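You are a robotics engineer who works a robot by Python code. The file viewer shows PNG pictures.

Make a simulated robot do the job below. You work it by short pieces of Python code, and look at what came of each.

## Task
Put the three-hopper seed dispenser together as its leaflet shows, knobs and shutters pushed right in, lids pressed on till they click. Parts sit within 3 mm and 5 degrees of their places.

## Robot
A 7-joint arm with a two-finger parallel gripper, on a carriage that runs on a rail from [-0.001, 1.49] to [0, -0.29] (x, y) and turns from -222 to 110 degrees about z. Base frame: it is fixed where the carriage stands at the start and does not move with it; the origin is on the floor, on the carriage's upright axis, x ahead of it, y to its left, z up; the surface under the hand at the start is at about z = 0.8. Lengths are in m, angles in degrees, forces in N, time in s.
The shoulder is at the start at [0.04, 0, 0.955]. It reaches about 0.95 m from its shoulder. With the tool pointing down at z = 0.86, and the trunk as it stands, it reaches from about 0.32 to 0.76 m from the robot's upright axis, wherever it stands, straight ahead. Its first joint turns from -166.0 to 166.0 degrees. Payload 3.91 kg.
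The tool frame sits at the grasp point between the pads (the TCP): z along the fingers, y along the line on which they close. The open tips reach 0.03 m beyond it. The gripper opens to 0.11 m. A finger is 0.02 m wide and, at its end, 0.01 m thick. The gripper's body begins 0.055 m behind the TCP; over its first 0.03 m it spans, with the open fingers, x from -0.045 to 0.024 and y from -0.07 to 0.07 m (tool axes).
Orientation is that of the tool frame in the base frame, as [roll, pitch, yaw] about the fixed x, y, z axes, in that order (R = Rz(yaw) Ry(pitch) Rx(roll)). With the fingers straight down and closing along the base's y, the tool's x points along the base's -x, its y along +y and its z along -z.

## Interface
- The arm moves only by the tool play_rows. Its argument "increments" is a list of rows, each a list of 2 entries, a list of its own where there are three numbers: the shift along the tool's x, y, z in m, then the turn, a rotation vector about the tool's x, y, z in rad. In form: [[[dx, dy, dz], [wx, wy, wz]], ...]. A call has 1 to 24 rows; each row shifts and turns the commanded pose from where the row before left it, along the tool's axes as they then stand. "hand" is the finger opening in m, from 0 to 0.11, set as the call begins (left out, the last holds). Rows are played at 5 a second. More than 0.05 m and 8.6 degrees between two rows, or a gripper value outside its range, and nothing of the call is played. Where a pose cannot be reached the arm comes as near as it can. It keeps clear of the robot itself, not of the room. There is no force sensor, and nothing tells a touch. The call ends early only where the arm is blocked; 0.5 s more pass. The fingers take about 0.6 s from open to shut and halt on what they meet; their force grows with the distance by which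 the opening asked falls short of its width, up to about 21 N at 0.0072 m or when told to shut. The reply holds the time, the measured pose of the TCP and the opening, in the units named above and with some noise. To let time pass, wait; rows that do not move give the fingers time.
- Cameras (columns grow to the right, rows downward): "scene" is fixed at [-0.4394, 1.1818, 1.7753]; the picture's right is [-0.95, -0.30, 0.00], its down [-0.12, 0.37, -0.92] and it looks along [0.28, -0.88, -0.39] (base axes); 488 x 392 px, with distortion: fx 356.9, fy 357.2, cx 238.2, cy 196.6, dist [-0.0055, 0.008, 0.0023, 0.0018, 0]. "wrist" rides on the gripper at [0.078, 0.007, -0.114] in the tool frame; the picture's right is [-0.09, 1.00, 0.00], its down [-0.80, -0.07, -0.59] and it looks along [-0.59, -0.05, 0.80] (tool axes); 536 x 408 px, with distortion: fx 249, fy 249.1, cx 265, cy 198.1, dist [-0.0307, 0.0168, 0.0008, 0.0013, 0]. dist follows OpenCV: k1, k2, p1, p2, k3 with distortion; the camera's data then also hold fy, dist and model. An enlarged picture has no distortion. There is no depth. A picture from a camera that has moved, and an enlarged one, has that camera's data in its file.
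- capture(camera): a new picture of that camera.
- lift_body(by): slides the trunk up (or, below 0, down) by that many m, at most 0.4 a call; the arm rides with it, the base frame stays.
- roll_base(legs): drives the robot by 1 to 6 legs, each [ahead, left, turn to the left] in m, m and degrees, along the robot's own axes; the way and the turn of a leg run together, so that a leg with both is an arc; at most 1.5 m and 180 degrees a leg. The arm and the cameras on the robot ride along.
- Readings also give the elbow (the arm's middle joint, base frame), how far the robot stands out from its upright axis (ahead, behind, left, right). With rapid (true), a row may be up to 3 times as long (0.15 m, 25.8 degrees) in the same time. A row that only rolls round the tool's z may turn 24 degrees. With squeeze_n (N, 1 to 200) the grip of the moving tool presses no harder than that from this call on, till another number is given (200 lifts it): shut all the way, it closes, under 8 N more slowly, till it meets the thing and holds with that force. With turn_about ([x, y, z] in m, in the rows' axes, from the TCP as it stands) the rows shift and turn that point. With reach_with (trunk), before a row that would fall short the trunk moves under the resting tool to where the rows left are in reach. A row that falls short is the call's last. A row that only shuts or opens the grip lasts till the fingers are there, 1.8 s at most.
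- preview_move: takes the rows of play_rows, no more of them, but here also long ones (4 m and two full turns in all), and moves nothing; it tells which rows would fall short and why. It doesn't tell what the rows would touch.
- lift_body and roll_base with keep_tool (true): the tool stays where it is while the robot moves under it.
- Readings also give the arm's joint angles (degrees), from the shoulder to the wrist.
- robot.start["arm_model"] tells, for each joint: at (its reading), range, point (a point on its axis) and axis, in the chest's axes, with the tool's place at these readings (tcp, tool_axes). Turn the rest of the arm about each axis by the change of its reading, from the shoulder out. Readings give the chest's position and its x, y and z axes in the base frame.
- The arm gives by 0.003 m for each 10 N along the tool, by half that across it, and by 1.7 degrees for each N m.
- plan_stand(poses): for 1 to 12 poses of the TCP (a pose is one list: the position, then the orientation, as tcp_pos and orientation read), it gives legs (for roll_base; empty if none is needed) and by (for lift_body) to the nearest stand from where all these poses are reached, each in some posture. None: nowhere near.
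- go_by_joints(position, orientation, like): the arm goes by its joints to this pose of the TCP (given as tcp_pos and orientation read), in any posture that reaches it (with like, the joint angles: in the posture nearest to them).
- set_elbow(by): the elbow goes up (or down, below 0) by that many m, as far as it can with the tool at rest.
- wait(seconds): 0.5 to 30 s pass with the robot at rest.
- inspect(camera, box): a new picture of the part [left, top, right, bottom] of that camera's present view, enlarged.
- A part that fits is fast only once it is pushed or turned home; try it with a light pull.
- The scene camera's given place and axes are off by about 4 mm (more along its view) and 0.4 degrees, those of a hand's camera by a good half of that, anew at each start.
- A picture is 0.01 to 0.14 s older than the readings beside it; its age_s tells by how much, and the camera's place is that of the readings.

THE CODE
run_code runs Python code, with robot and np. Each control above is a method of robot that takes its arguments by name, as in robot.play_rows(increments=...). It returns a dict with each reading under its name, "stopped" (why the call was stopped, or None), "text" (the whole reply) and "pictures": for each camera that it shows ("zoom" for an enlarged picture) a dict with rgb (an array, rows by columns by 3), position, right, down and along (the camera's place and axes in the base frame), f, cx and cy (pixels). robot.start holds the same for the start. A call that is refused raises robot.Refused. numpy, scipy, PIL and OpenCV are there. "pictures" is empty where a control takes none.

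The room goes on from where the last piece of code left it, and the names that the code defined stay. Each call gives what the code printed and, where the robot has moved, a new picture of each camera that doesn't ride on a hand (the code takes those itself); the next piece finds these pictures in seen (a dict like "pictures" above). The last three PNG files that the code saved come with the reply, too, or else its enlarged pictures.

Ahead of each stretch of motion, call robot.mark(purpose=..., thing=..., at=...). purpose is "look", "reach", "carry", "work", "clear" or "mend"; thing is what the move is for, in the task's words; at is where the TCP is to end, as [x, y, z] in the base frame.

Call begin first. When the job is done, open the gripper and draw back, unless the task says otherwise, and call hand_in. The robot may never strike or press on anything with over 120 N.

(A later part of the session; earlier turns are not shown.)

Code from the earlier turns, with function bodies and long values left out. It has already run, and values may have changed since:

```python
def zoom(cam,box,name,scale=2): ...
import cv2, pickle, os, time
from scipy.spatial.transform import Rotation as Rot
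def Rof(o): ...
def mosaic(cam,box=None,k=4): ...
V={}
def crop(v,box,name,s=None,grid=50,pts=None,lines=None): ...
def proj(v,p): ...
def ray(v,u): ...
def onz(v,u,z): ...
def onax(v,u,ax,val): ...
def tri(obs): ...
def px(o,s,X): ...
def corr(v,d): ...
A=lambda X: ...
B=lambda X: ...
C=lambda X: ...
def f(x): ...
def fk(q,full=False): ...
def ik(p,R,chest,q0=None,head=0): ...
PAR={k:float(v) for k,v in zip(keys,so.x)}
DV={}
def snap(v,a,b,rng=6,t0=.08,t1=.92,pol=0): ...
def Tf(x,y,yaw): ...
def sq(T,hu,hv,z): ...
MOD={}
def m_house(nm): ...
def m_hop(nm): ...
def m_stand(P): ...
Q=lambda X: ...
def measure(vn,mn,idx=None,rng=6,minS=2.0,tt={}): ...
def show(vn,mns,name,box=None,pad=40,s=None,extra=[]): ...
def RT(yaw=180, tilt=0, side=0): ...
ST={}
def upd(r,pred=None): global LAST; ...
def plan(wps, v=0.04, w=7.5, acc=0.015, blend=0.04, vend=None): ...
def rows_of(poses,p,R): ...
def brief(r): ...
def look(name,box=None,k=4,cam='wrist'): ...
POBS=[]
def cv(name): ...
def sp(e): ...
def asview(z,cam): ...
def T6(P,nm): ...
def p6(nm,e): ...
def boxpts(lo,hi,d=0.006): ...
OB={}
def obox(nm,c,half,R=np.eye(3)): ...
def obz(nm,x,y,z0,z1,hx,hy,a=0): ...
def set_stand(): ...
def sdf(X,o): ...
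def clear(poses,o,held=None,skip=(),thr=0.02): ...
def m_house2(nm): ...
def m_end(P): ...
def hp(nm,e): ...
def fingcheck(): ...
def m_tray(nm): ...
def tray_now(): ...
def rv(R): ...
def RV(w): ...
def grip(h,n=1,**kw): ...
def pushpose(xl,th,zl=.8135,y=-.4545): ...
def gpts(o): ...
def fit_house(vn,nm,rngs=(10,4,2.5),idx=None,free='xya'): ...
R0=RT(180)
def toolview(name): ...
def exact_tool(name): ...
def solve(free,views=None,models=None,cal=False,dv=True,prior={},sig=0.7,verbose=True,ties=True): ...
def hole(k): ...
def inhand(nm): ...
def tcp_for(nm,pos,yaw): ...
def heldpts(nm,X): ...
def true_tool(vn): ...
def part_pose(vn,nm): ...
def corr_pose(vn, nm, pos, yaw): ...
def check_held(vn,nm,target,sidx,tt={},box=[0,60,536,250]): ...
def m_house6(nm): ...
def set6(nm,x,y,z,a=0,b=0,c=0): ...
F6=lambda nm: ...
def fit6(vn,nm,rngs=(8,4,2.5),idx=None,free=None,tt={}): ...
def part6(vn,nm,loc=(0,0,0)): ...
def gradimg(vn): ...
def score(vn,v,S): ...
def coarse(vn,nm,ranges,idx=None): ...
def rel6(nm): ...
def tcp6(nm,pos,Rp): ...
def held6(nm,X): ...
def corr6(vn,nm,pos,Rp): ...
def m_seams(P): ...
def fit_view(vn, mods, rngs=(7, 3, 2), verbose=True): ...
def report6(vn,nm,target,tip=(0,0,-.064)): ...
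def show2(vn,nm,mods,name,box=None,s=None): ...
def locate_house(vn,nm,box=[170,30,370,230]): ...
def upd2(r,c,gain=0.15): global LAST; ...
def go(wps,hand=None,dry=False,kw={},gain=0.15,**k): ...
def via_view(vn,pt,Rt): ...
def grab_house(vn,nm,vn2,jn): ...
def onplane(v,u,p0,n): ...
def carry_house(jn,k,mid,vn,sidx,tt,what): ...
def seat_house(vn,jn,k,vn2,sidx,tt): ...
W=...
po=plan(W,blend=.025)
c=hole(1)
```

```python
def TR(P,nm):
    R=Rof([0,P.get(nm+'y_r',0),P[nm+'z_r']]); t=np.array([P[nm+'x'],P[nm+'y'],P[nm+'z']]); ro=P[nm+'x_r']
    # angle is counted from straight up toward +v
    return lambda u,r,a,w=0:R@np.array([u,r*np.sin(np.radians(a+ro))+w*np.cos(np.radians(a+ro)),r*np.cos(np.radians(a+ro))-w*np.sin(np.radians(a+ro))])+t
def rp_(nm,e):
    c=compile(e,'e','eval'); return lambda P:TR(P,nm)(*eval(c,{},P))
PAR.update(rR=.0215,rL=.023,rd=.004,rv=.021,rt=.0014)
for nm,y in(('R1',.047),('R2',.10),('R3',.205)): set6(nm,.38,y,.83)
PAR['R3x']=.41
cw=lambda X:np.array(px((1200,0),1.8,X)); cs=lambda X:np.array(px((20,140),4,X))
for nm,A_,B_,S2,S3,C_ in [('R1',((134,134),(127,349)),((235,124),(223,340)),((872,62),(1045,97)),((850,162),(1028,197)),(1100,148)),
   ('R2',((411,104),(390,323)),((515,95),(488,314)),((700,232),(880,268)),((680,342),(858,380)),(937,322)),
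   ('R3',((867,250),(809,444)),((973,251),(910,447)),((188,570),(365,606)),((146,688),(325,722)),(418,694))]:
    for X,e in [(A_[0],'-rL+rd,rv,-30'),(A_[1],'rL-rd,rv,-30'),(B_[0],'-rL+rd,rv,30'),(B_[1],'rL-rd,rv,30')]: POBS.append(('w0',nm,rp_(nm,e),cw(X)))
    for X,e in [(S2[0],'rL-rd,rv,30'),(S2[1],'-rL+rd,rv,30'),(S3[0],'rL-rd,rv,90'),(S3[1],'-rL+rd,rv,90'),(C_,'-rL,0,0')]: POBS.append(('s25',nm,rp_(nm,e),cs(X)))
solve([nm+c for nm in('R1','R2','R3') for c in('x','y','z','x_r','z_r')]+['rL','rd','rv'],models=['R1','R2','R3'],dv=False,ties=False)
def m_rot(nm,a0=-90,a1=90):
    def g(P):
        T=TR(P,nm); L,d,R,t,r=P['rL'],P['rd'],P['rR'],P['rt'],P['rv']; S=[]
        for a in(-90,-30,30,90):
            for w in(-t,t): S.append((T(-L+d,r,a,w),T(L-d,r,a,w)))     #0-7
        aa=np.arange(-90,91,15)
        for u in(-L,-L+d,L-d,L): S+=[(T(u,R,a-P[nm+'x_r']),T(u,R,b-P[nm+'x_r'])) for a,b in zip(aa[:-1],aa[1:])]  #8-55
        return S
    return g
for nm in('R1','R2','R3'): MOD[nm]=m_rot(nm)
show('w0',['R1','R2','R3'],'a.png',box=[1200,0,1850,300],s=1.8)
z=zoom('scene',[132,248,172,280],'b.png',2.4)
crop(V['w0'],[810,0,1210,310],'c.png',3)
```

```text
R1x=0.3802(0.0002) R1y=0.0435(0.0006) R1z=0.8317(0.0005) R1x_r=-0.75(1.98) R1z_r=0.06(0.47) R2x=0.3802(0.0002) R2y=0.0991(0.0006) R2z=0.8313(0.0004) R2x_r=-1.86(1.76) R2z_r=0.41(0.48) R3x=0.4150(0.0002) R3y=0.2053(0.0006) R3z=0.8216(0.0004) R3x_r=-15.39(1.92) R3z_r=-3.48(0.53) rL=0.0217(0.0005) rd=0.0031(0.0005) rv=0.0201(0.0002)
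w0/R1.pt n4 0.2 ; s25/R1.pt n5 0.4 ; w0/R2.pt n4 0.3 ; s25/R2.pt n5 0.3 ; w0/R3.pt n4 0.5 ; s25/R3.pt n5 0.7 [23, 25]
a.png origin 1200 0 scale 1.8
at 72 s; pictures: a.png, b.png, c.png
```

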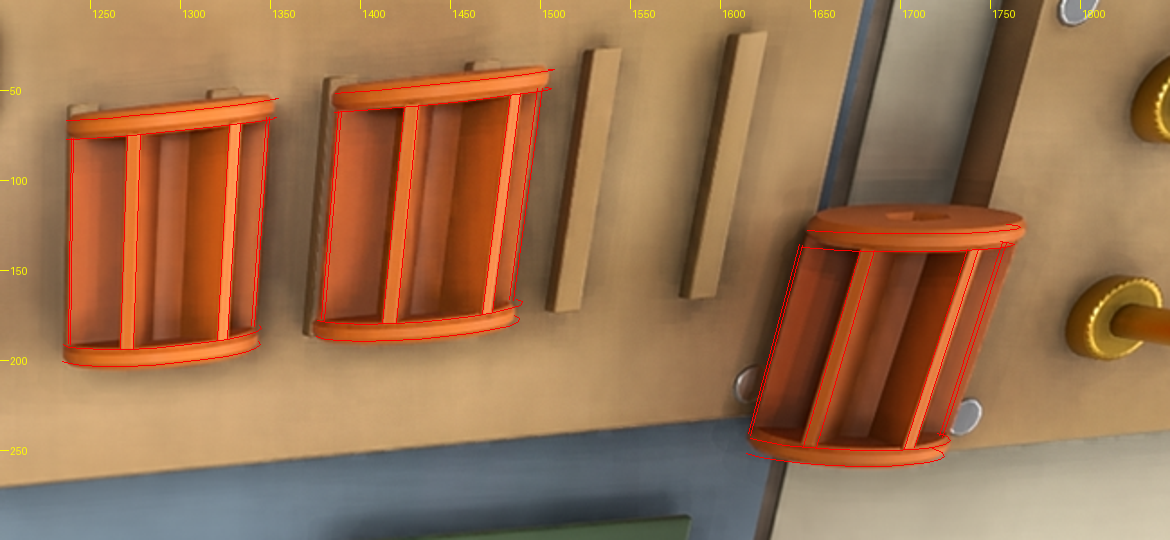

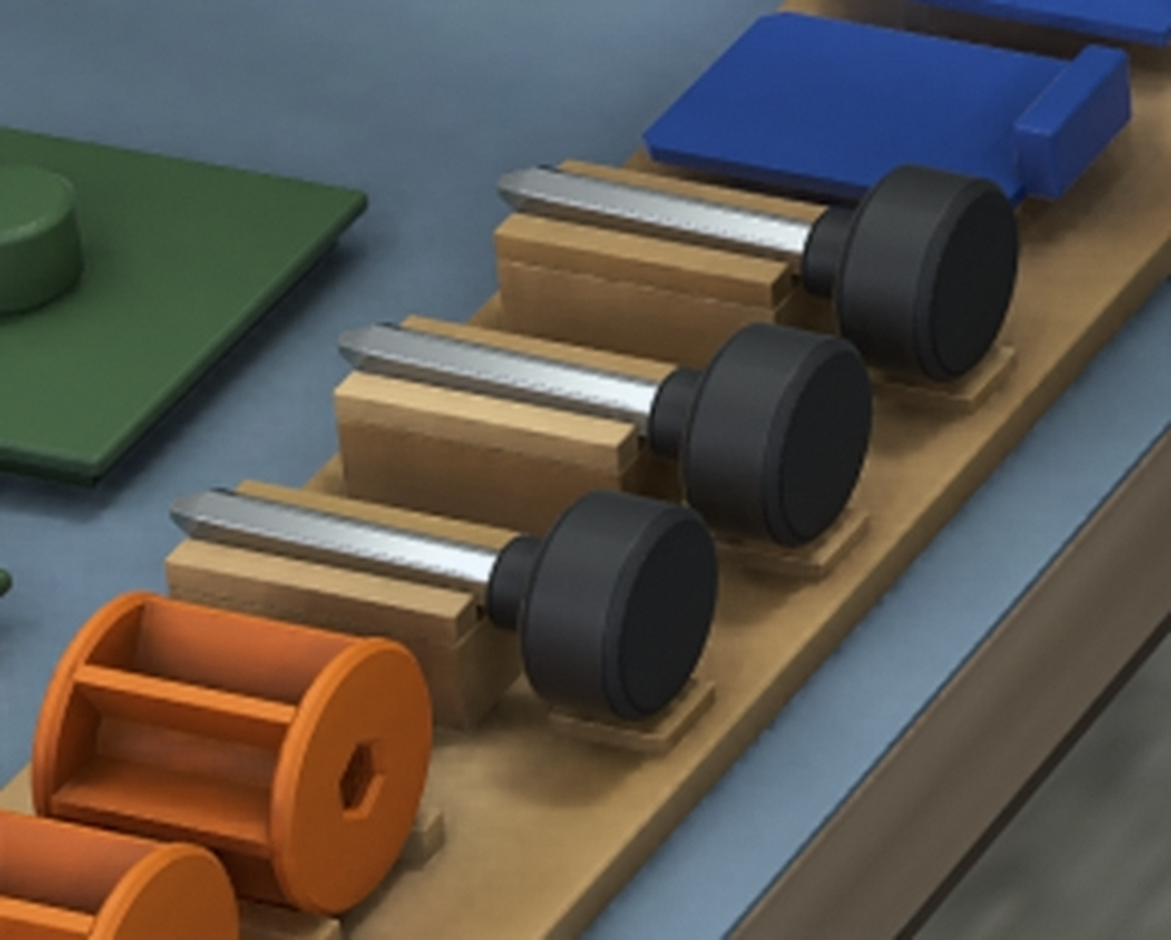

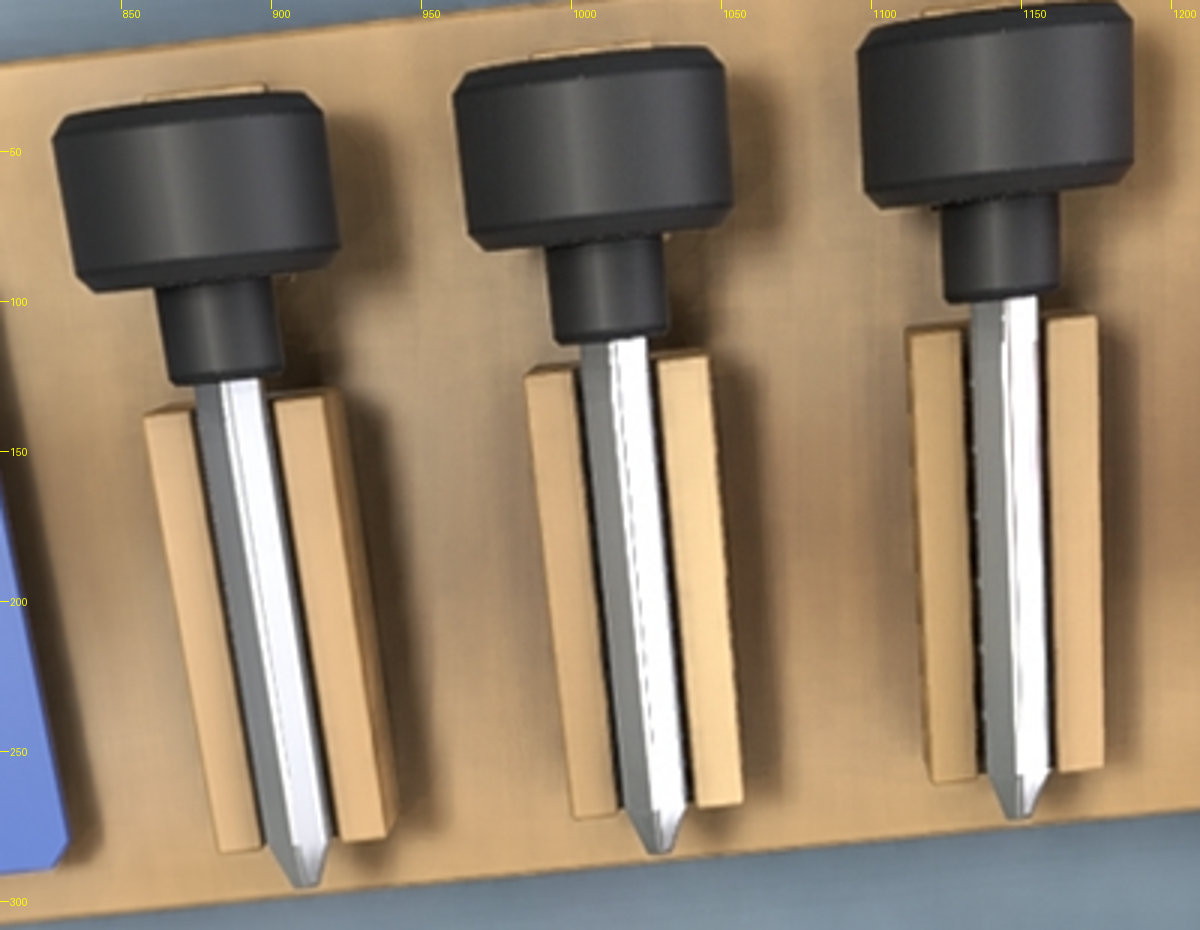

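```python
PAR.update(rR=.0205,rL=.022,rd=.0032,rv=.020)
robot.mark(purpose='clear',thing='third housing',at=(ST['p']+[0,0,.05]).round(4).tolist())
grip(0.068,squeeze_n=7)
GD=.0415   # TCP above the rotor's axis
def rot_grasp(nm):
    Rr=Rof([0,0,PAR[nm+'z_r']])@Rof([-PAR[nm+'x_r'],0,0]); return np.array([PAR[nm+c] for c in 'xyz'])+Rr@[0,0,GD],Rr@RT(90)
pg,Rg=rot_grasp('R1'); Rg=RT(90)
robot.mark(purpose='reach',thing='first rotor',at=pg.round(4).tolist())
W=[(ST['p']+[0,0,.055],ST['R'],.025),([.43,-.02,.99],None),(pg+[0,0,.075],Rg),(pg+[0,0,.04],Rg,.025)]
po=plan(W,blend=.025); clear(po,.068)
go(W,blend=.025)
look('w26',[170,0,370,240],4)
show('w26',['R1','R2'],'a.png',box=[0,0,800,960],s=1.05)
```

```text
t 72.8 tcp [0.6848, -0.3482, 0.977] [-180.0, 0.0, -179.8] open 0.0674 q [-0.6, 46.6, -9.8, 67.2, 7.8, 66.8, -9.6] chest z 1.0572 
clear(19 rows): fing-h1 6@0, fing-shelf 20@0
t 77.0 tcp [0.3797, 0.0434, 0.9135] [179.8, -0.1, 89.9] open 0.0674 q [-60.7, 30.3, -19.5, 111.2, 15.0, 40.6, 122.1] chest z 1.0573 
   meas-cmd [-0.5  0.5  0.3] [ 0.1 -0.2 -0.1]
a.png origin 0 0 scale 1.05
at 77 s; pictures: scene, a.png
```

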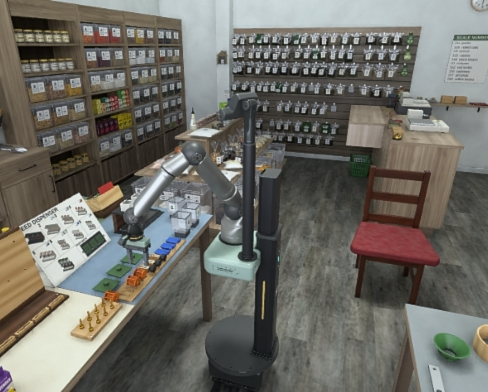

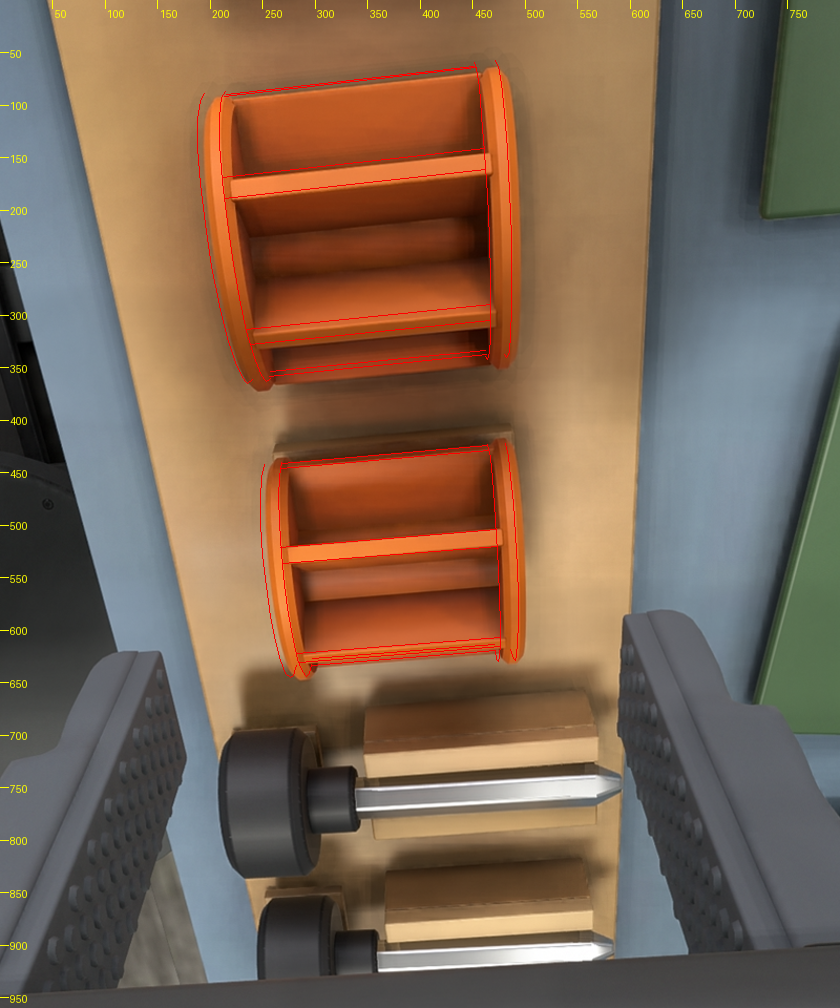

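```python
cw=lambda X:np.array(px((0,0),1.05,X))
for nm,L_ in [('R2',[((231,179),'-rL+rd,rv,30,rt'),((489,154),'rL-rd,rv,30,rt'),((233,199),'-rL+rd,rv,30,-rt'),((491,173),'rL-rd,rv,30,-rt'),((254,331),'-rL+rd,rv,-30,rt'),((493,306),'rL-rd,rv,-30,rt'),((256,345),'-rL+rd,rv,-30,-rt'),((494,320),'rL-rd,rv,-30,-rt'),((229,98),'-rL+rd,rv,90,0'),((480,71),'rL-rd,rv,90,0'),((274,383),'-rL+rd,rv,-90,-rt'),((492,364),'rL-rd,rv,-90,-rt')]),
  ('R1',[((287,548),'-rL+rd,rv,30,rt'),((501,529),'rL-rd,rv,30,rt'),((289,563),'-rL+rd,rv,30,-rt'),((502,544),'rL-rd,rv,30,-rt'),((305,654),'-rL+rd,rv,-30,rt'),((503,637),'rL-rd,rv,-30,rt'),((286,462),'-rL+rd,rv,90,0'),((494,444),'rL-rd,rv,90,0')])]:
    for X,e in L_: POBS.append(('w26',nm,rp_(nm,e),cw(X)))
rp=solve([nm+c for nm in('R1','R2','R3') for c in('x','y','z','x_r','z_r')]+['rL','rd','rv','rt'],models=['R1','R2','R3'],dv=['w26'],ties=False); print(DV['w26'],rp[('w26','R2.pt')])
show('w26',['R1','R2'],'a.png',box=[160,40,540,660],s=1.7)
```

```text
R1x=0.3803(0.0001) R1y=0.0442(0.0002) R1z=0.8315(0.0004) R1x_r=-2.82(0.68) R1z_r=0.25(0.20) R2x=0.3802(0.0001) R2y=0.0987(0.0002) R2z=0.8313(0.0003) R2x_r=-1.34(0.43) R2z_r=0.00(0.15) R3x=0.4150(0.0002) R3y=0.2056(0.0006) R3z=0.8217(0.0004) R3x_r=-16.20(1.90) R3z_r=-3.37(0.52) rL=0.0218(0.0005) rd=0.0032(0.0005) rv=0.0200(0.0001) rt=0.0013(0.0001)
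w0/R1.pt n4 0.2 ; s25/R1.pt n5 0.6 ; w0/R2.pt n4 0.3 ; s25/R2.pt n5 0.2 ; w0/R3.pt n4 0.6 ; s25/R3.pt n5 0.9 [23, 25]; w26/R2.pt n12 0.6 [32, 34, 35, 37, 38]; w26/R1.pt n8 0.5 
[-0.0008  0.     -0.0002  0.     -0.0005 -0.0001] {27: [-0.4, 0.2], 28: [0.4, -1.1], 29: [-0.7, -0.7], 30: [-0.5, -0.7], 31: [-0.6, 0.6], 32: [1.2, 2.8], 33: [0.6, -0.0], 34: [0.1, 2.7], 35: [4.6, -0.4], 36: [-0.2, 0.5], 37: [2.1, -8.1], 38: [-3.6, -8.5]}
a.png origin 160 40 scale 1.7
at 77 s; pictures: a.png
```

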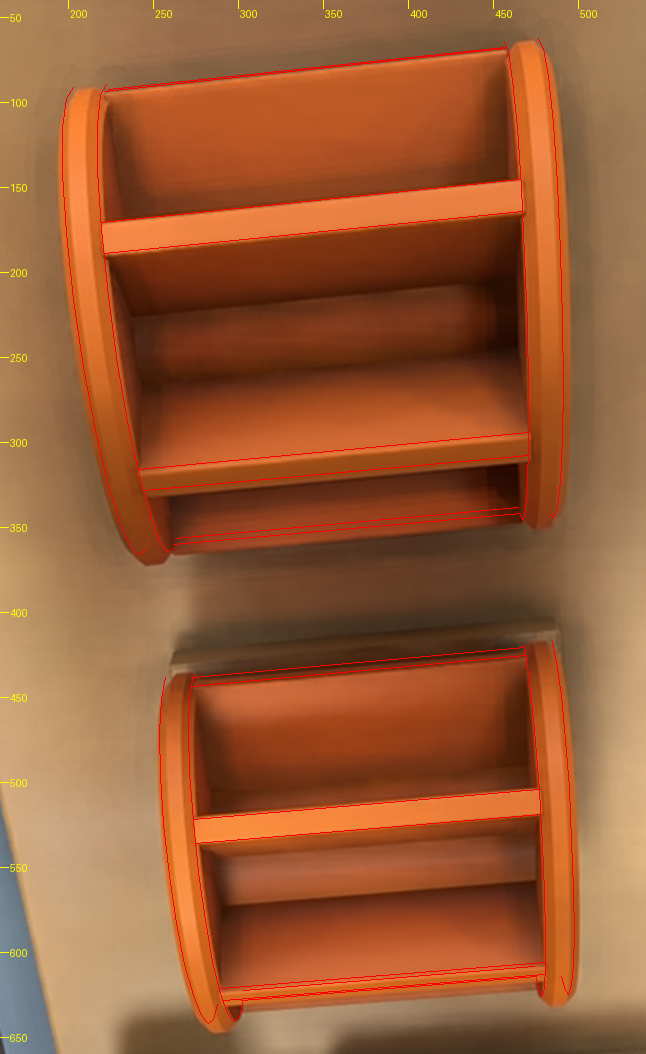

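```python
POBS[:]=[o for o in POBS if not(o[0]=='w26' and o[1]=='R2' and o[3][1]>340)]
for X,e in [((274,383),'-rL+rd,rv,-90,rt'),((492,364),'rL-rd,rv,-90,rt')]: POBS.append(('w26','R2',rp_('R2',e),cw(X)))
PAR.update(R1x_r=0,R2x_r=0,rv=.0203)
rp=solve([nm+c for nm in('R1','R2','R3') for c in('x','y','z','x_r','z_r')]+['rd','rv','rt'],models=['R1','R2','R3'],dv=['w26'],ties=False,verbose=.3); print(rp[('w26','R2.pt')])
PAR['rR']=.021
pg,Rg=rot_grasp('R1'); pg=np.array([PAR['R1x'],PAR['R1y'],PAR['R1z']+GD]); pt,Rt=via_view('w26',pg,RT(90))
go([(pt+[0,0,.025],Rt),(pt,Rt)],v=.02,blend=.01,hand=.058)
grip(0.039,squeeze_n=6)
def rot_inhand(vn,jn,roll=0,rng=(.003,.003)):
    tv=toolview(vn); set6(jn,0,0.0003,-GD,roll,0,90); MOD[jn]=m_rot(jn)
    return tv
look('w27',[190,70,350,230],5); tv=rot_inhand('w27','K1')
show(tv,['K1'],'a.png',box=[0,0,800,800],s=1.25)
```

```text
R1x=0.3803(0.0001) R1y=0.0442(0.0002) R1z=0.8314(0.0004) R1x_r=-2.68(0.66) R1z_r=0.26(0.20) R2x=0.3802(0.0001) R2y=0.0986(0.0002) R2z=0.8314(0.0003) R2x_r=-1.03(0.42) R2z_r=-0.03(0.15) R3x=0.4150(0.0002) R3y=0.2055(0.0006) R3z=0.8217(0.0004) R3x_r=-16.05(1.84) R3z_r=-3.40(0.51) rd=0.0032(0.0001) rv=0.0201(0.0001) rt=0.0013(0.0001)
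{27: [-0.4, -0.1], 28: [0.4, -1.2], 29: [-0.7, -0.9], 30: [-0.4, -0.7], 31: [-0.7, 0.9], 32: [1.3, 3.3], 33: [0.6, 0.5], 34: [0.2, 3.3], 35: [4.8, -0.2], 36: [-0.2, 0.9], 45: [0.8, -3.3], 46: [-2.6, -3.7]}
t 78.3 tcp [0.3813, 0.0436, 0.8743] [-179.8, 0.2, 90.0] open 0.0577 q [-59.4, 34.8, -17.9, 111.2, 16.7, 36.8, 120.7] chest z 1.0573 
   meas-cmd [ 0.1 -0.3 -0.6] [-0.1   0.09  0.02]
t 79.4 tcp [0.3814, 0.0435, 0.8744] [-179.8, 0.2, 90.0] open 0.0447 q [-59.4, 34.8, -17.9, 111.2, 16.7, 36.8, 120.7] chest z 1.0573 
a.png origin 0 0 scale 1.25
at 79 s; pictures: scene, a.png
```

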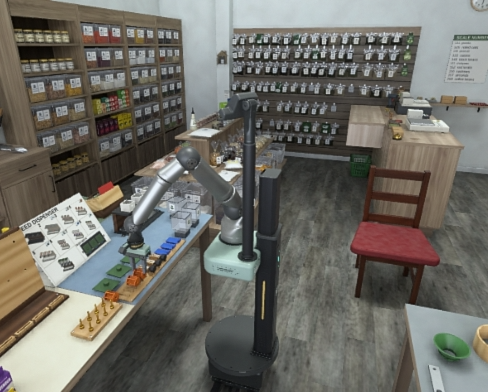

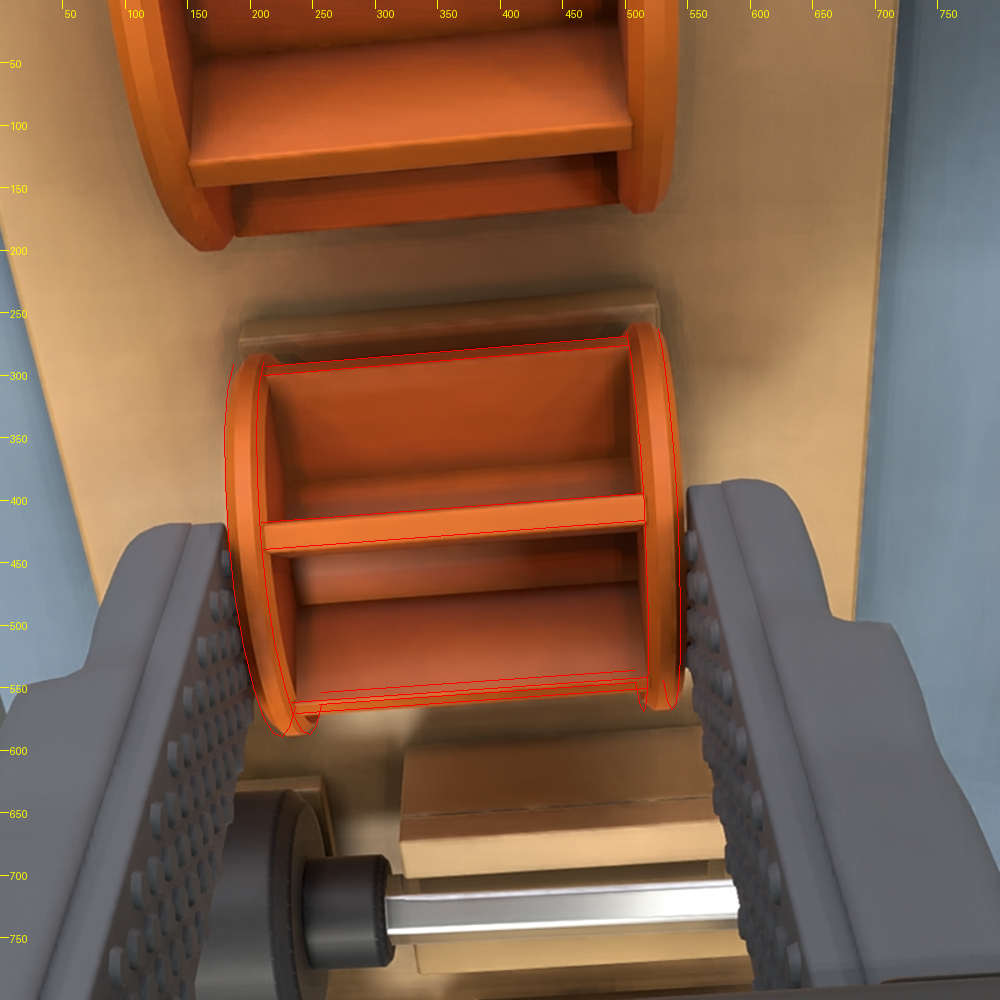

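```python
PAR.update(rL=.0224,rd=.0036)
SN={-1:'Sm',0:'S0',1:'Sp'}
for k,nm in SN.items():
    c=hole(k); PAR.update({nm+'x':c[0],nm+'y':c[1],nm+'z':c[2]+.044,nm+'a':PAR['yaw']}); MOD[nm]=m_house(nm)
def spos(k,dz=0): nm=SN[k]; return np.array([PAR[nm+'x'],PAR[nm+'y'],PAR[nm+'z']+dz])
RP=np.array([[u,.021*np.sin(a),.021*np.cos(a)] for u in(-.0225,0,.0225) for a in np.linspace(0,6.28,24)])
heldR=RP[:,[1,0,2]]+[0,0,GD]
OB.pop('rotors')
def carry_rot(k,vn,jn,what,mid):
    Rt=RT(90+PAR['yaw']); pt=spos(k,.030)
    robot.mark(purpose='carry',thing=what,at=pt.round(4).tolist())
    W=[(ST['p']+[0,0,.07],ST['R'],.03)]+mid+[(pt+[0,0,.075],Rt),(pt+[0,0,.038],Rt,.02)]
    po=plan(W); clear(po,.045,heldR,thr=.025); go(W,kw=dict(squeeze_n=10))
    look(vn,[170,0,370,240],4)
go([(ST['p']+[0,0,.07],ST['R'],.03),([.6,-.35,1.07],None),(spos(-1,.105),RT(90))],dry=True)
carry_rot(-1,'w28','K1','first rotor',[([.60,-.35,1.07],None)])
def fit_rot(tv,jn):
    for g in(5,2.5):
        measure(tv,jn,[2,3,4,5,6,7]+list(range(11,18))+list(range(47,54)),rng=g); rp=solve([jn+'x',jn+'y',jn+'x_r'],views=[tv],models=[jn],dv=False,ties=False,verbose=g<3)
tv=rot_inhand('w28','K1')
show2('w28','K1',['Sm','S0'],'a.png',s=1.05)
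```

```text
22 every row is in reach
clear(24 rows): held-h-1 6@23, held-knobs 13@0, held-table 15@0, fing-knobs 24@0
t 84.6 tcp [0.6854, -0.5567, 1.0444] [179.6, 0.1, 90.0] open 0.0445 q [13.2, 57.1, -27.0, 39.4, 22.5, 86.6, 59.8] chest z 1.0565 
   meas-cmd [-0.7  1.4  2.2] [-0.1  -0.4  -0.08]
a.png origin 0 0 scale 1.05
at 85 s; pictures: scene, a.png
```

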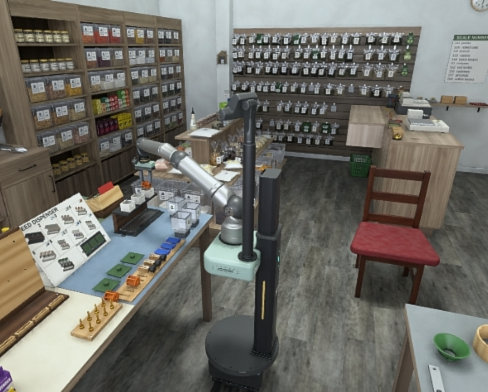

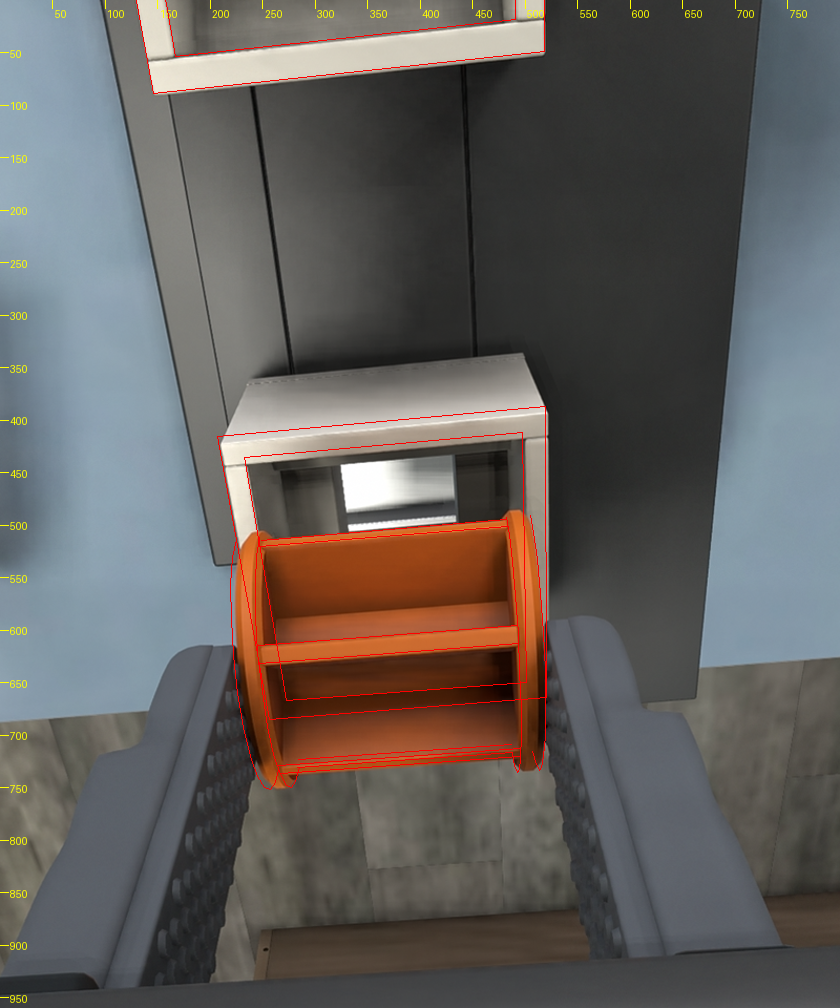

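```python
MOD['seams']=m_seams
def seg_t(y0,y1): return tuple(sorted(((y0+PAR['L'])/(2*PAR['L']),(y1+PAR['L'])/(2*PAR['L']))))
def fit_side(vn,k):
    nm=SN[k]; v0=k*PAR['p']; a,b=seg_t(v0+.045,min(v0+.075,.158))
    mods={nm:([1,5,0,4,2,6],{0:(.72,.97),4:(.78,.97),2:(.03,.28),6:(.03,.22)}),'seams':([0,1],{0:(a,b),1:(a,b)}),'stand':([12,14],{12:seg_t(v0-.02,min(v0+.07,.158)),14:tuple(1-x for x in seg_t(v0,min(v0+.07,.158))[::-1])})}
    if k==-1: mods['stand'][0].append(15); mods['stand'][1][15]=(.03,.2)
    if k==1: mods['stand'][0].append(13)
    else: mods[SN[k+1]]=([3,7],{})
    for g in(8,4,2.5):
        for m,(idx,tt) in mods.items(): measure(vn,m,idx,rng=g,tt=tt)
        pr={nm+'x':(hole(k)[0],.0005),nm+'y':(hole(k)[1],.0005),nm+'a':(PAR['yaw'],.5)}
        rp=solve([nm+'x',nm+'y',nm+'a'],views=[vn],models=list(mods),ties=False,prior=pr,verbose=g<3)
    print('DV',(DV[vn]*1000).round(1))
def rot_target(vn,k,jn):
    p,R=true_tool(vn); t=R0.T@np.array([PAR[jn+c] for c in 'xyz']); c=p+R@t; print('rotor off',((c-spos(k))*1000).round(1),'tool',Rot.from_matrix(R@RT(90+PAR[SN[k]+'a']).T).as_euler('xyz',degrees=True).round(2))
    Rt=RT(90+PAR[SN[k]+'a']); pt=spos(k,.0302)-(Rt@t)*[1,1,0]; return via_view(vn,pt,Rt)
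fit_rot('w28t','K1'); fit_side('w28',-1); pt,Rt=rot_target('w28',-1,'K1')
go([(pt+[0,0,.033],Rt),(pt,Rt)],v=.012,acc=.006,blend=.002,gain=0)
look('w29',[190,50,350,230],5); toolview('w29'); show2('w29','K1',['Sm'],'a.png',s=1.1)
```

```text
K1x=0.0001(0.0001) K1y=0.0002(0.0000) K1x_r=-0.56(0.34)
w28t/K1 n19 0.5 [16, 17, 47]
Smx=0.6868(0.0001) Smy=-0.5587(0.0001) Sma=0.17(0.19)
w28/Sm n6 0.3 ; w28/stand n2 0.2 ; w28/S0 n2 0.4 
DV [ 0.2 -0.5  0.3  0.3  0.4 -0.1]
rotor off [-0.5  0.1 28.4] tool [-0.05 -0.27 -0.14]
t 86.1 tcp [0.6874, -0.5584, 1.0041] [-179.9, -0.1, 90.4] open 0.0445 q [12.7, 58.4, -26.5, 43.4, 22.6, 81.9, 58.7] chest z 1.0565 
   meas-cmd [ 0.7 -0.4  1.3] [ 0.06 -0.1   0.19]
a.png origin 0 0 scale 1.1
at 86 s; pictures: scene, a.png
```

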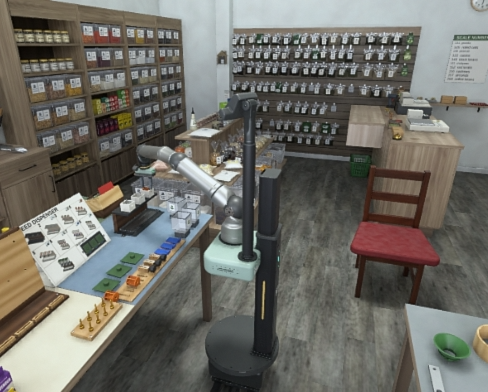

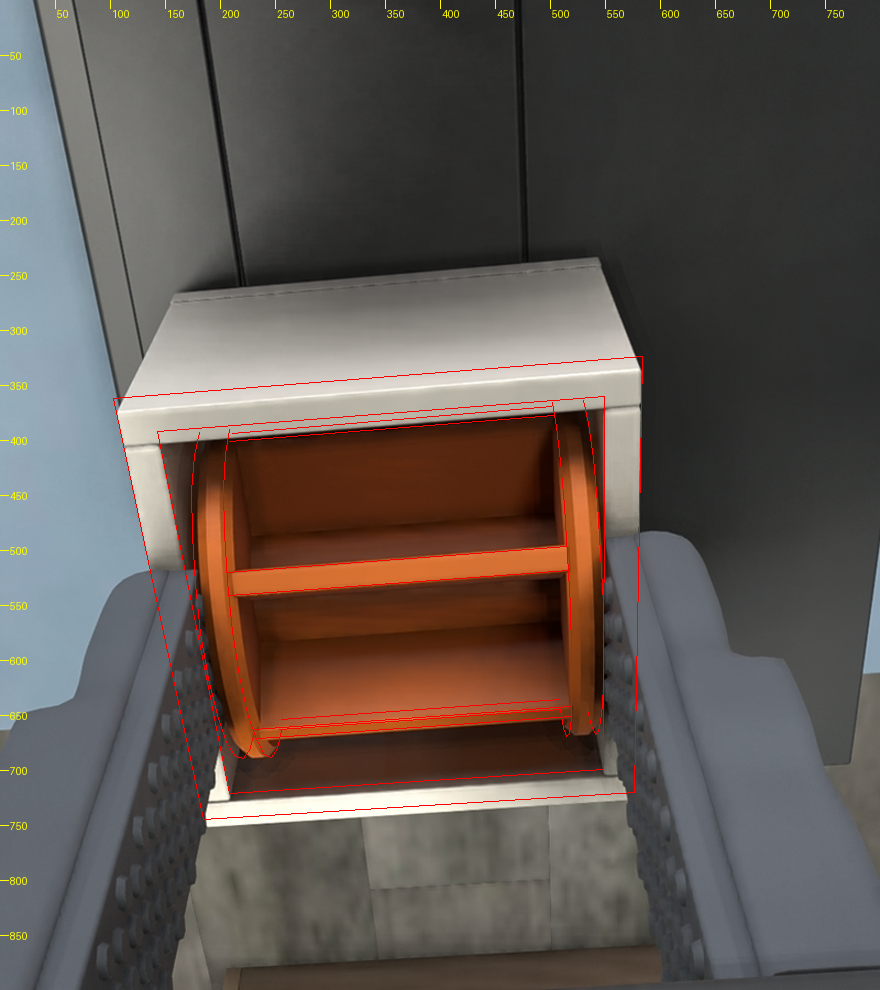

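```python
def fit_top(vn,k,verbose=False):
    nm=SN[k]; fit_view(vn,{nm:([1,5,3,7,0,2,4,6],{0:(.72,.97),4:(.78,.97),2:(.03,.28),6:(.03,.22)})},rngs=(12,4,2.5),verbose=verbose)
fit_top('w29',-1,True); rot_target('w29',-1,'K1')
robot.mark(purpose='clear',thing='first rotor',at=(ST['p']+[0,0,.04]).round(4).tolist())
grip(0.056,squeeze_n=7)
def check_rot(vn,k,nm):
    look(vn,[190,50,350,230],5); fit_top(vn,k); c=spos(k,-.0135); set6(nm,*c,0,0,0); MOD[nm]=m_rot(nm)
    coarse(vn,nm,{nm+'x':(.0016,.0004),nm+'z':(.002,.0004),nm+'x_r':(20,1)},idx=[2,3,4,5]+list(range(11,18))+list(range(47,54))+list(range(23,30))+list(range(35,42)))
    print('rotor',((np.array([PAR[nm+a] for a in 'xyz'])-c)*1000).round(1),'roll',PAR[nm+'x_r'])
    show(vn,[nm,SN[k]],'a.png',box=[60,200,640,800],s=1.6)
check_rot('w30',-1,'Qm')
```

```text
w29/Sm n8 0.2 
rotor off [  0.7  -0.2 -11.8] tool [0.1  0.03 0.25]
t 86.7 tcp [0.6875, -0.5583, 1.0042] [-180.0, -0.1, 90.4] open 0.0553 q [12.7, 58.4, -26.5, 43.4, 22.6, 81.9, 58.7] chest z 1.0565 
rotor [1.6 0.  0.4] roll 1.0
a.png origin 60 200 scale 1.6
at 87 s; pictures: scene, a.png
```

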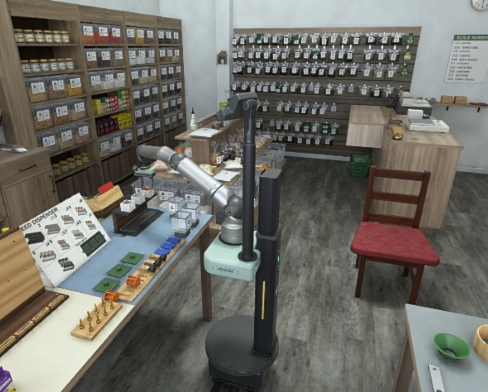

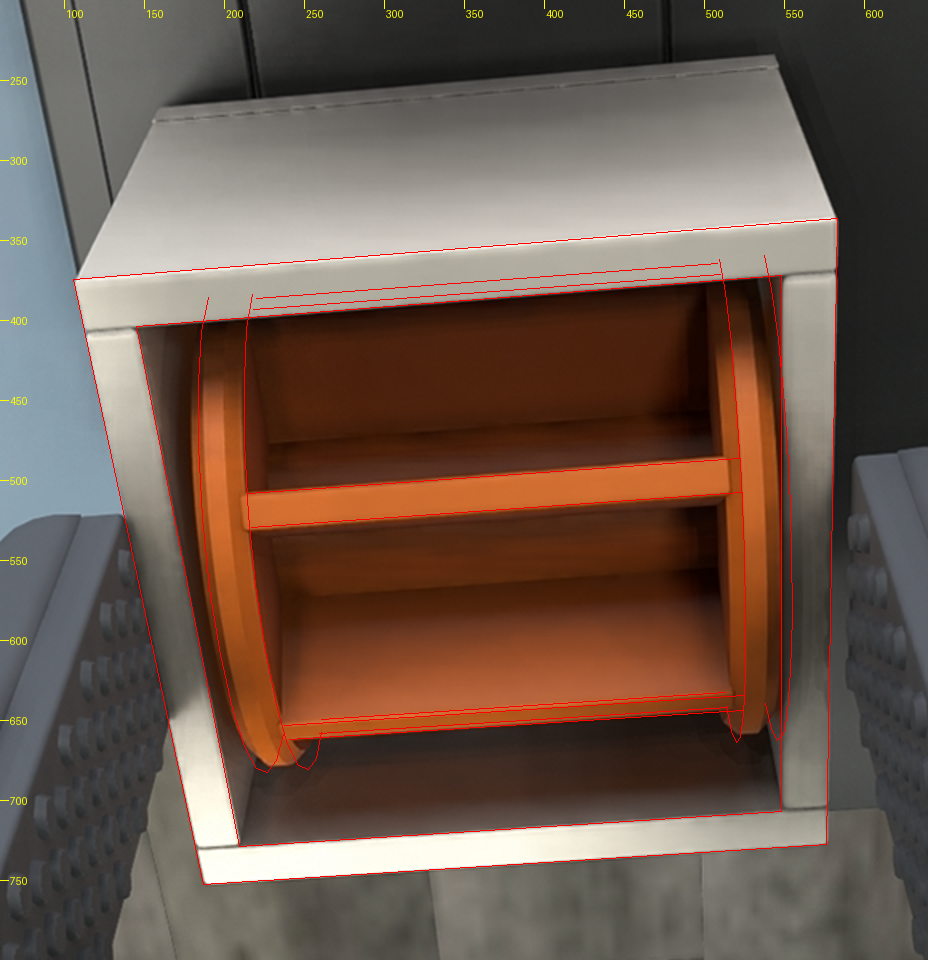

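```python
pg=np.array([PAR['R2x'],PAR['R2y'],PAR['R2z']+GD]); Rg=RT(90)
robot.mark(purpose='reach',thing='second rotor',at=pg.round(4).tolist())
W=[(ST['p']+[-.003,0,.04],ST['R'],.025),([.60,-.36,1.04],None),([.40,.06,.97],Rg),(pg+[0,0,.06],Rg),(pg,Rg,.018)]
po=plan(W,blend=.025,v=.048); clear(po,.058)
go(W,blend=.025,v=.048,hand=.058)
grip(0.039,squeeze_n=6)
look('w31',[190,70,350,230],5); tv=rot_inhand('w31','K2')
RIDX=[2,3,4,5]+list(range(11,18))+list(range(47,54))+list(range(23,30))+list(range(35,42))
def fit_rot2(tv,jn,r=6):
    coarse(tv,jn,{jn+'x':(.003,.0003),jn+'z':(.002,.0005),jn+'x_r':(r,1.5)},idx=RIDX+[6,7]); print(jn,[round(PAR[jn+c],4) for c in('x','y','z','x_r')])
fit_rot2(tv,'K2'); show(tv,['K2'],'a.png',box=[120,200,620,650],s=1.6)
```

```text
clear(23 rows): fing-h-1 2@0
t 91.7 tcp [0.3782, 0.0972, 0.8727] [-179.9, -0.1, 90.4] open 0.0575 q [-63.8, 39.0, -18.9, 103.8, 18.6, 40.3, 123.9] chest z 1.0564 
   meas-cmd [-2.  -1.4 -0.2] [0.1 0.1 0.4]
t 92.8 tcp [0.3782, 0.0972, 0.8727] [-179.9, -0.1, 90.4] open 0.0446 q [-63.8, 39.0, -18.9, 103.8, 18.6, 40.3, 123.9] chest z 1.0564 
K2 [np.float64(-0.0), 0.0003, np.float64(-0.042), np.float64(-1.5)]
a.png origin 120 200 scale 1.6
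at 93 s; pictures: scene, a.png
```

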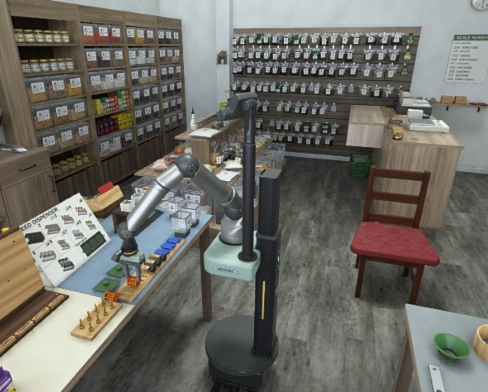

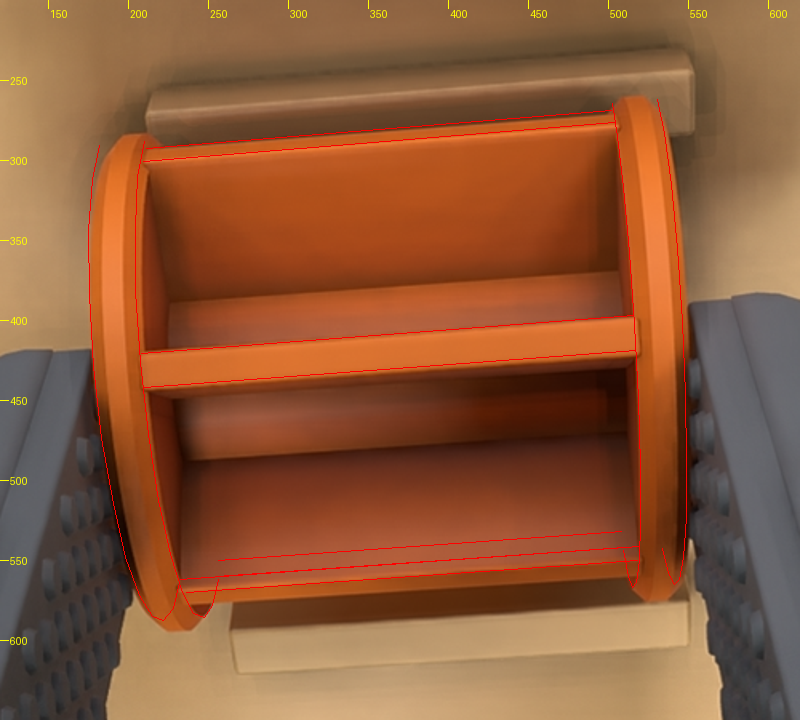

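```python
def fit_rot3(tv,jn):
    for g in(9,4,2.5):
        measure(tv,jn,[2,3,4,5,6,7]+list(range(11,18))+list(range(47,54)),rng=g); rp=solve([jn+'x',jn+'y',jn+'z',jn+'x_r'],views=[tv],models=[jn],dv=False,ties=False,verbose=g<3,prior={jn+'z':(-GD,.0008)})
PAR.update(K2x=.0006,K2z=-.041,K2x_r=0); fit_rot3('w31t','K2')
carry_rot(0,'w32','K2','second rotor',[([.58,-.28,1.07],None)])
toolview('w32'); fit_rot3('w32t','K2'); fit_side('w32',0); pt,Rt=rot_target('w32',0,'K2')
show2('w32','K2',['S0','Sp'],'a.png',box=[80,0,720,800],s=1.2)
```

```text
K2x=-0.0004(0.0001) K2y=0.0005(0.0000) K2z=-0.0407(0.0001) K2x_r=-1.30(0.27)
w31t/K2 n20 0.4 [2, 3]
clear(22 rows): held-h0 6@21, held-table 13@0
t 97.6 tcp [0.6858, -0.4538, 1.0412] [-179.9, -0.1, 90.4] open 0.0447 q [0.7, 49.9, -29.0, 54.9, 22.2, 80.0, 64.9] chest z 1.0563 
   meas-cmd [-0.2  0.1 -1. ] [0.1  0.1  0.32]
K2x=-0.0003(0.0001) K2y=0.0004(0.0000) K2z=-0.0408(0.0001) K2x_r=-1.15(0.34)
w32t/K2 n20 0.4 [2]
S0x=0.6859(0.0001) S0y=-0.4540(0.0001) S0a=0.01(0.19)
w32/S0 n6 0.3 ; w32/stand n2 0.1 ; w32/Sp n2 0.2 
DV [ 0.7 -1.1 -0.1  0.8  0.7  0.2]
rotor off [-0.3 -0.  26. ] tool [0.09 0.16 0.42]
a.png origin 80 0 scale 1.2
at 98 s; pictures: scene, a.png
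```

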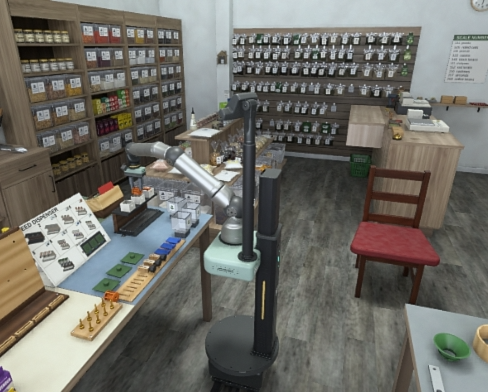

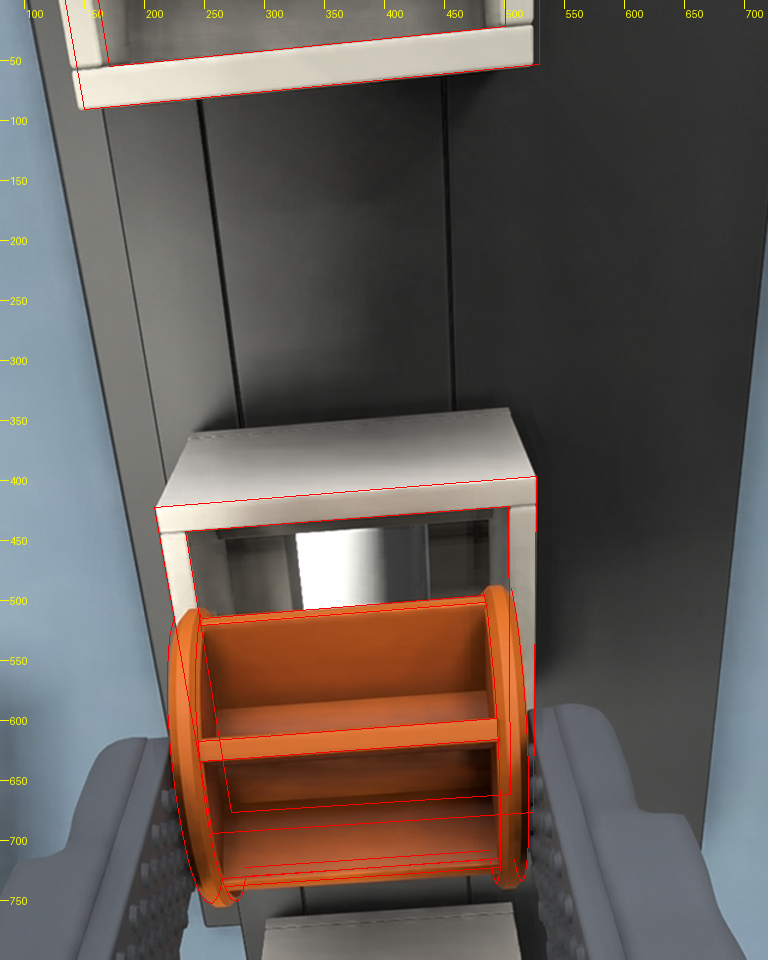

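```python
go([(pt+[0,0,.032],Rt),(pt,Rt)],v=.012,acc=.006,blend=.002,gain=0)
look('w33',[190,50,350,230],4); fit_top('w33',0); rot_target('w33',0,'K2')
p,R=true_tool('w33'); assert abs(p[2]-spos(0,.0302)[2])<.003
robot.mark(purpose='clear',thing='second rotor',at=(ST['p']+[0,0,.04]).round(4).tolist())
grip(0.056,squeeze_n=7)
check_rot('w34',0,'Q0')
```

```text
t 99.1 tcp [0.6854, -0.4533, 1.0057] [-179.9, 0.0, 89.9] open 0.0447 q [0.3, 51.1, -28.5, 58.2, 22.6, 75.6, 64.8] chest z 1.0563 
   meas-cmd [-0.8  0.5  0.2] [0.07 0.25 0.19]
rotor off [ 0.3  0.5 -8.6] tool [ 0.01  0.05 -0.01]
t 99.7 tcp [0.6866, -0.454, 1.0054] [179.5, -0.4, 89.9] open 0.0554 q [0.3, 50.8, -28.4, 58.9, 22.8, 74.9, 64.5] chest z 1.0563 
rotor [1.2 0.  0.4] roll 3.0
a.png origin 60 200 scale 1.6
at 100 s; pictures: scene, a.png
```

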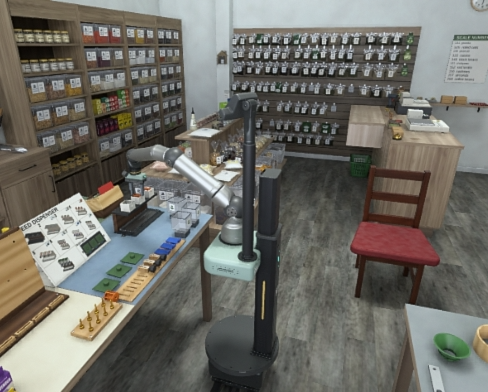

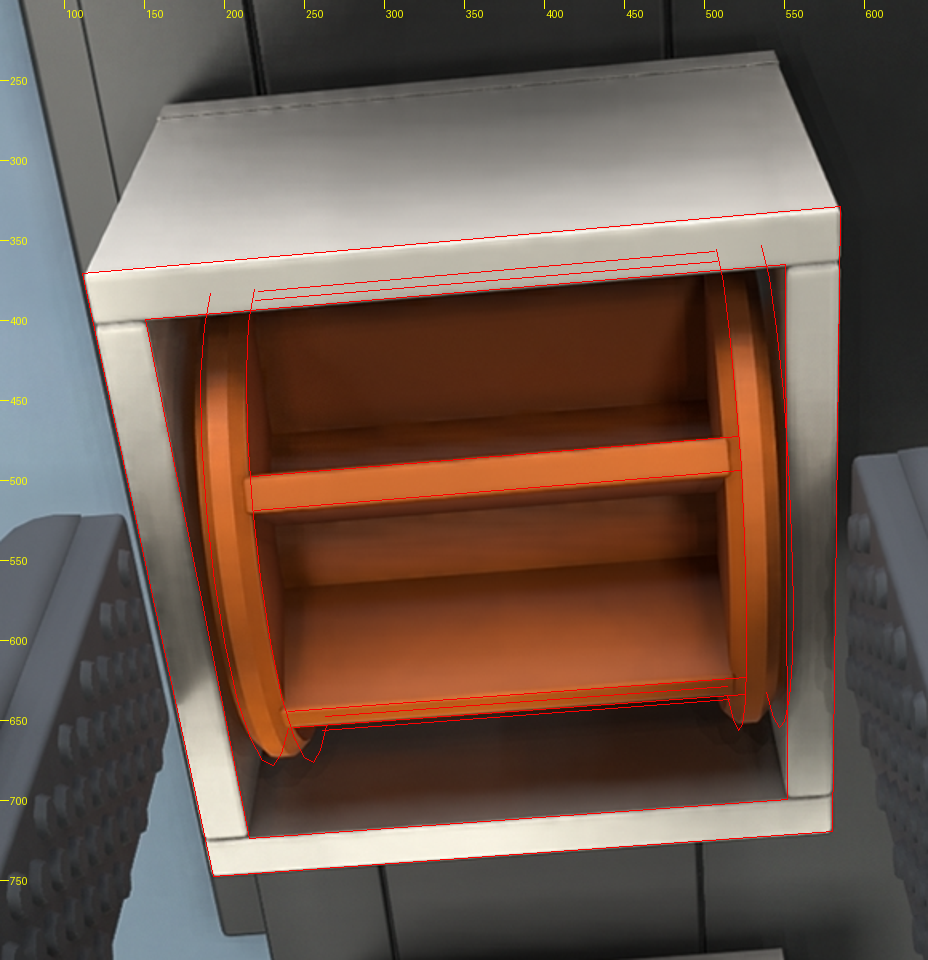

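```python
pg,Rg=rot_grasp('R3'); print(pg,Rot.from_matrix(Rg).as_euler('xyz',degrees=True))
robot.mark(purpose='reach',thing='third rotor',at=pg.round(4).tolist())
up=-Rg[:,2]
W=[(ST['p']+[-.003,0,.04],ST['R'],.025),([.60,-.26,1.04],None),(pg+up*.09,Rg),(pg+up*.035,Rg,.025)]
po=plan(W,blend=.025,v=.048); OB.pop('rotor3'); clear(po+[(pg,Rg)],.058,thr=.03)
go(W,blend=.025,v=.048,hand=.058)
look('w35',[190,30,350,210],5)
show('w35',['R3'],'a.png',box=[0,0,800,900],s=1.1)
```

```text
[0.4144 0.1941 0.8616] [180.     -16.0518  86.5985]
clear(22 rows): fing-h0 4@0, fing-lids 10@21, fing-pegs 26@21, fing-table 30@21
t 104.4 tcp [0.4122, 0.183, 0.8943] [179.8, -16.1, 86.8] open 0.0576 q [-58.9, 41.6, -14.0, 93.9, 32.8, 36.7, 117.1] chest z 1.0564 
   meas-cmd [-1.6 -1.4 -0.9] [ 0.04 -0.19  0.15]
a.png origin 0 0 scale 1.1
at 104 s; pictures: scene, a.png
```

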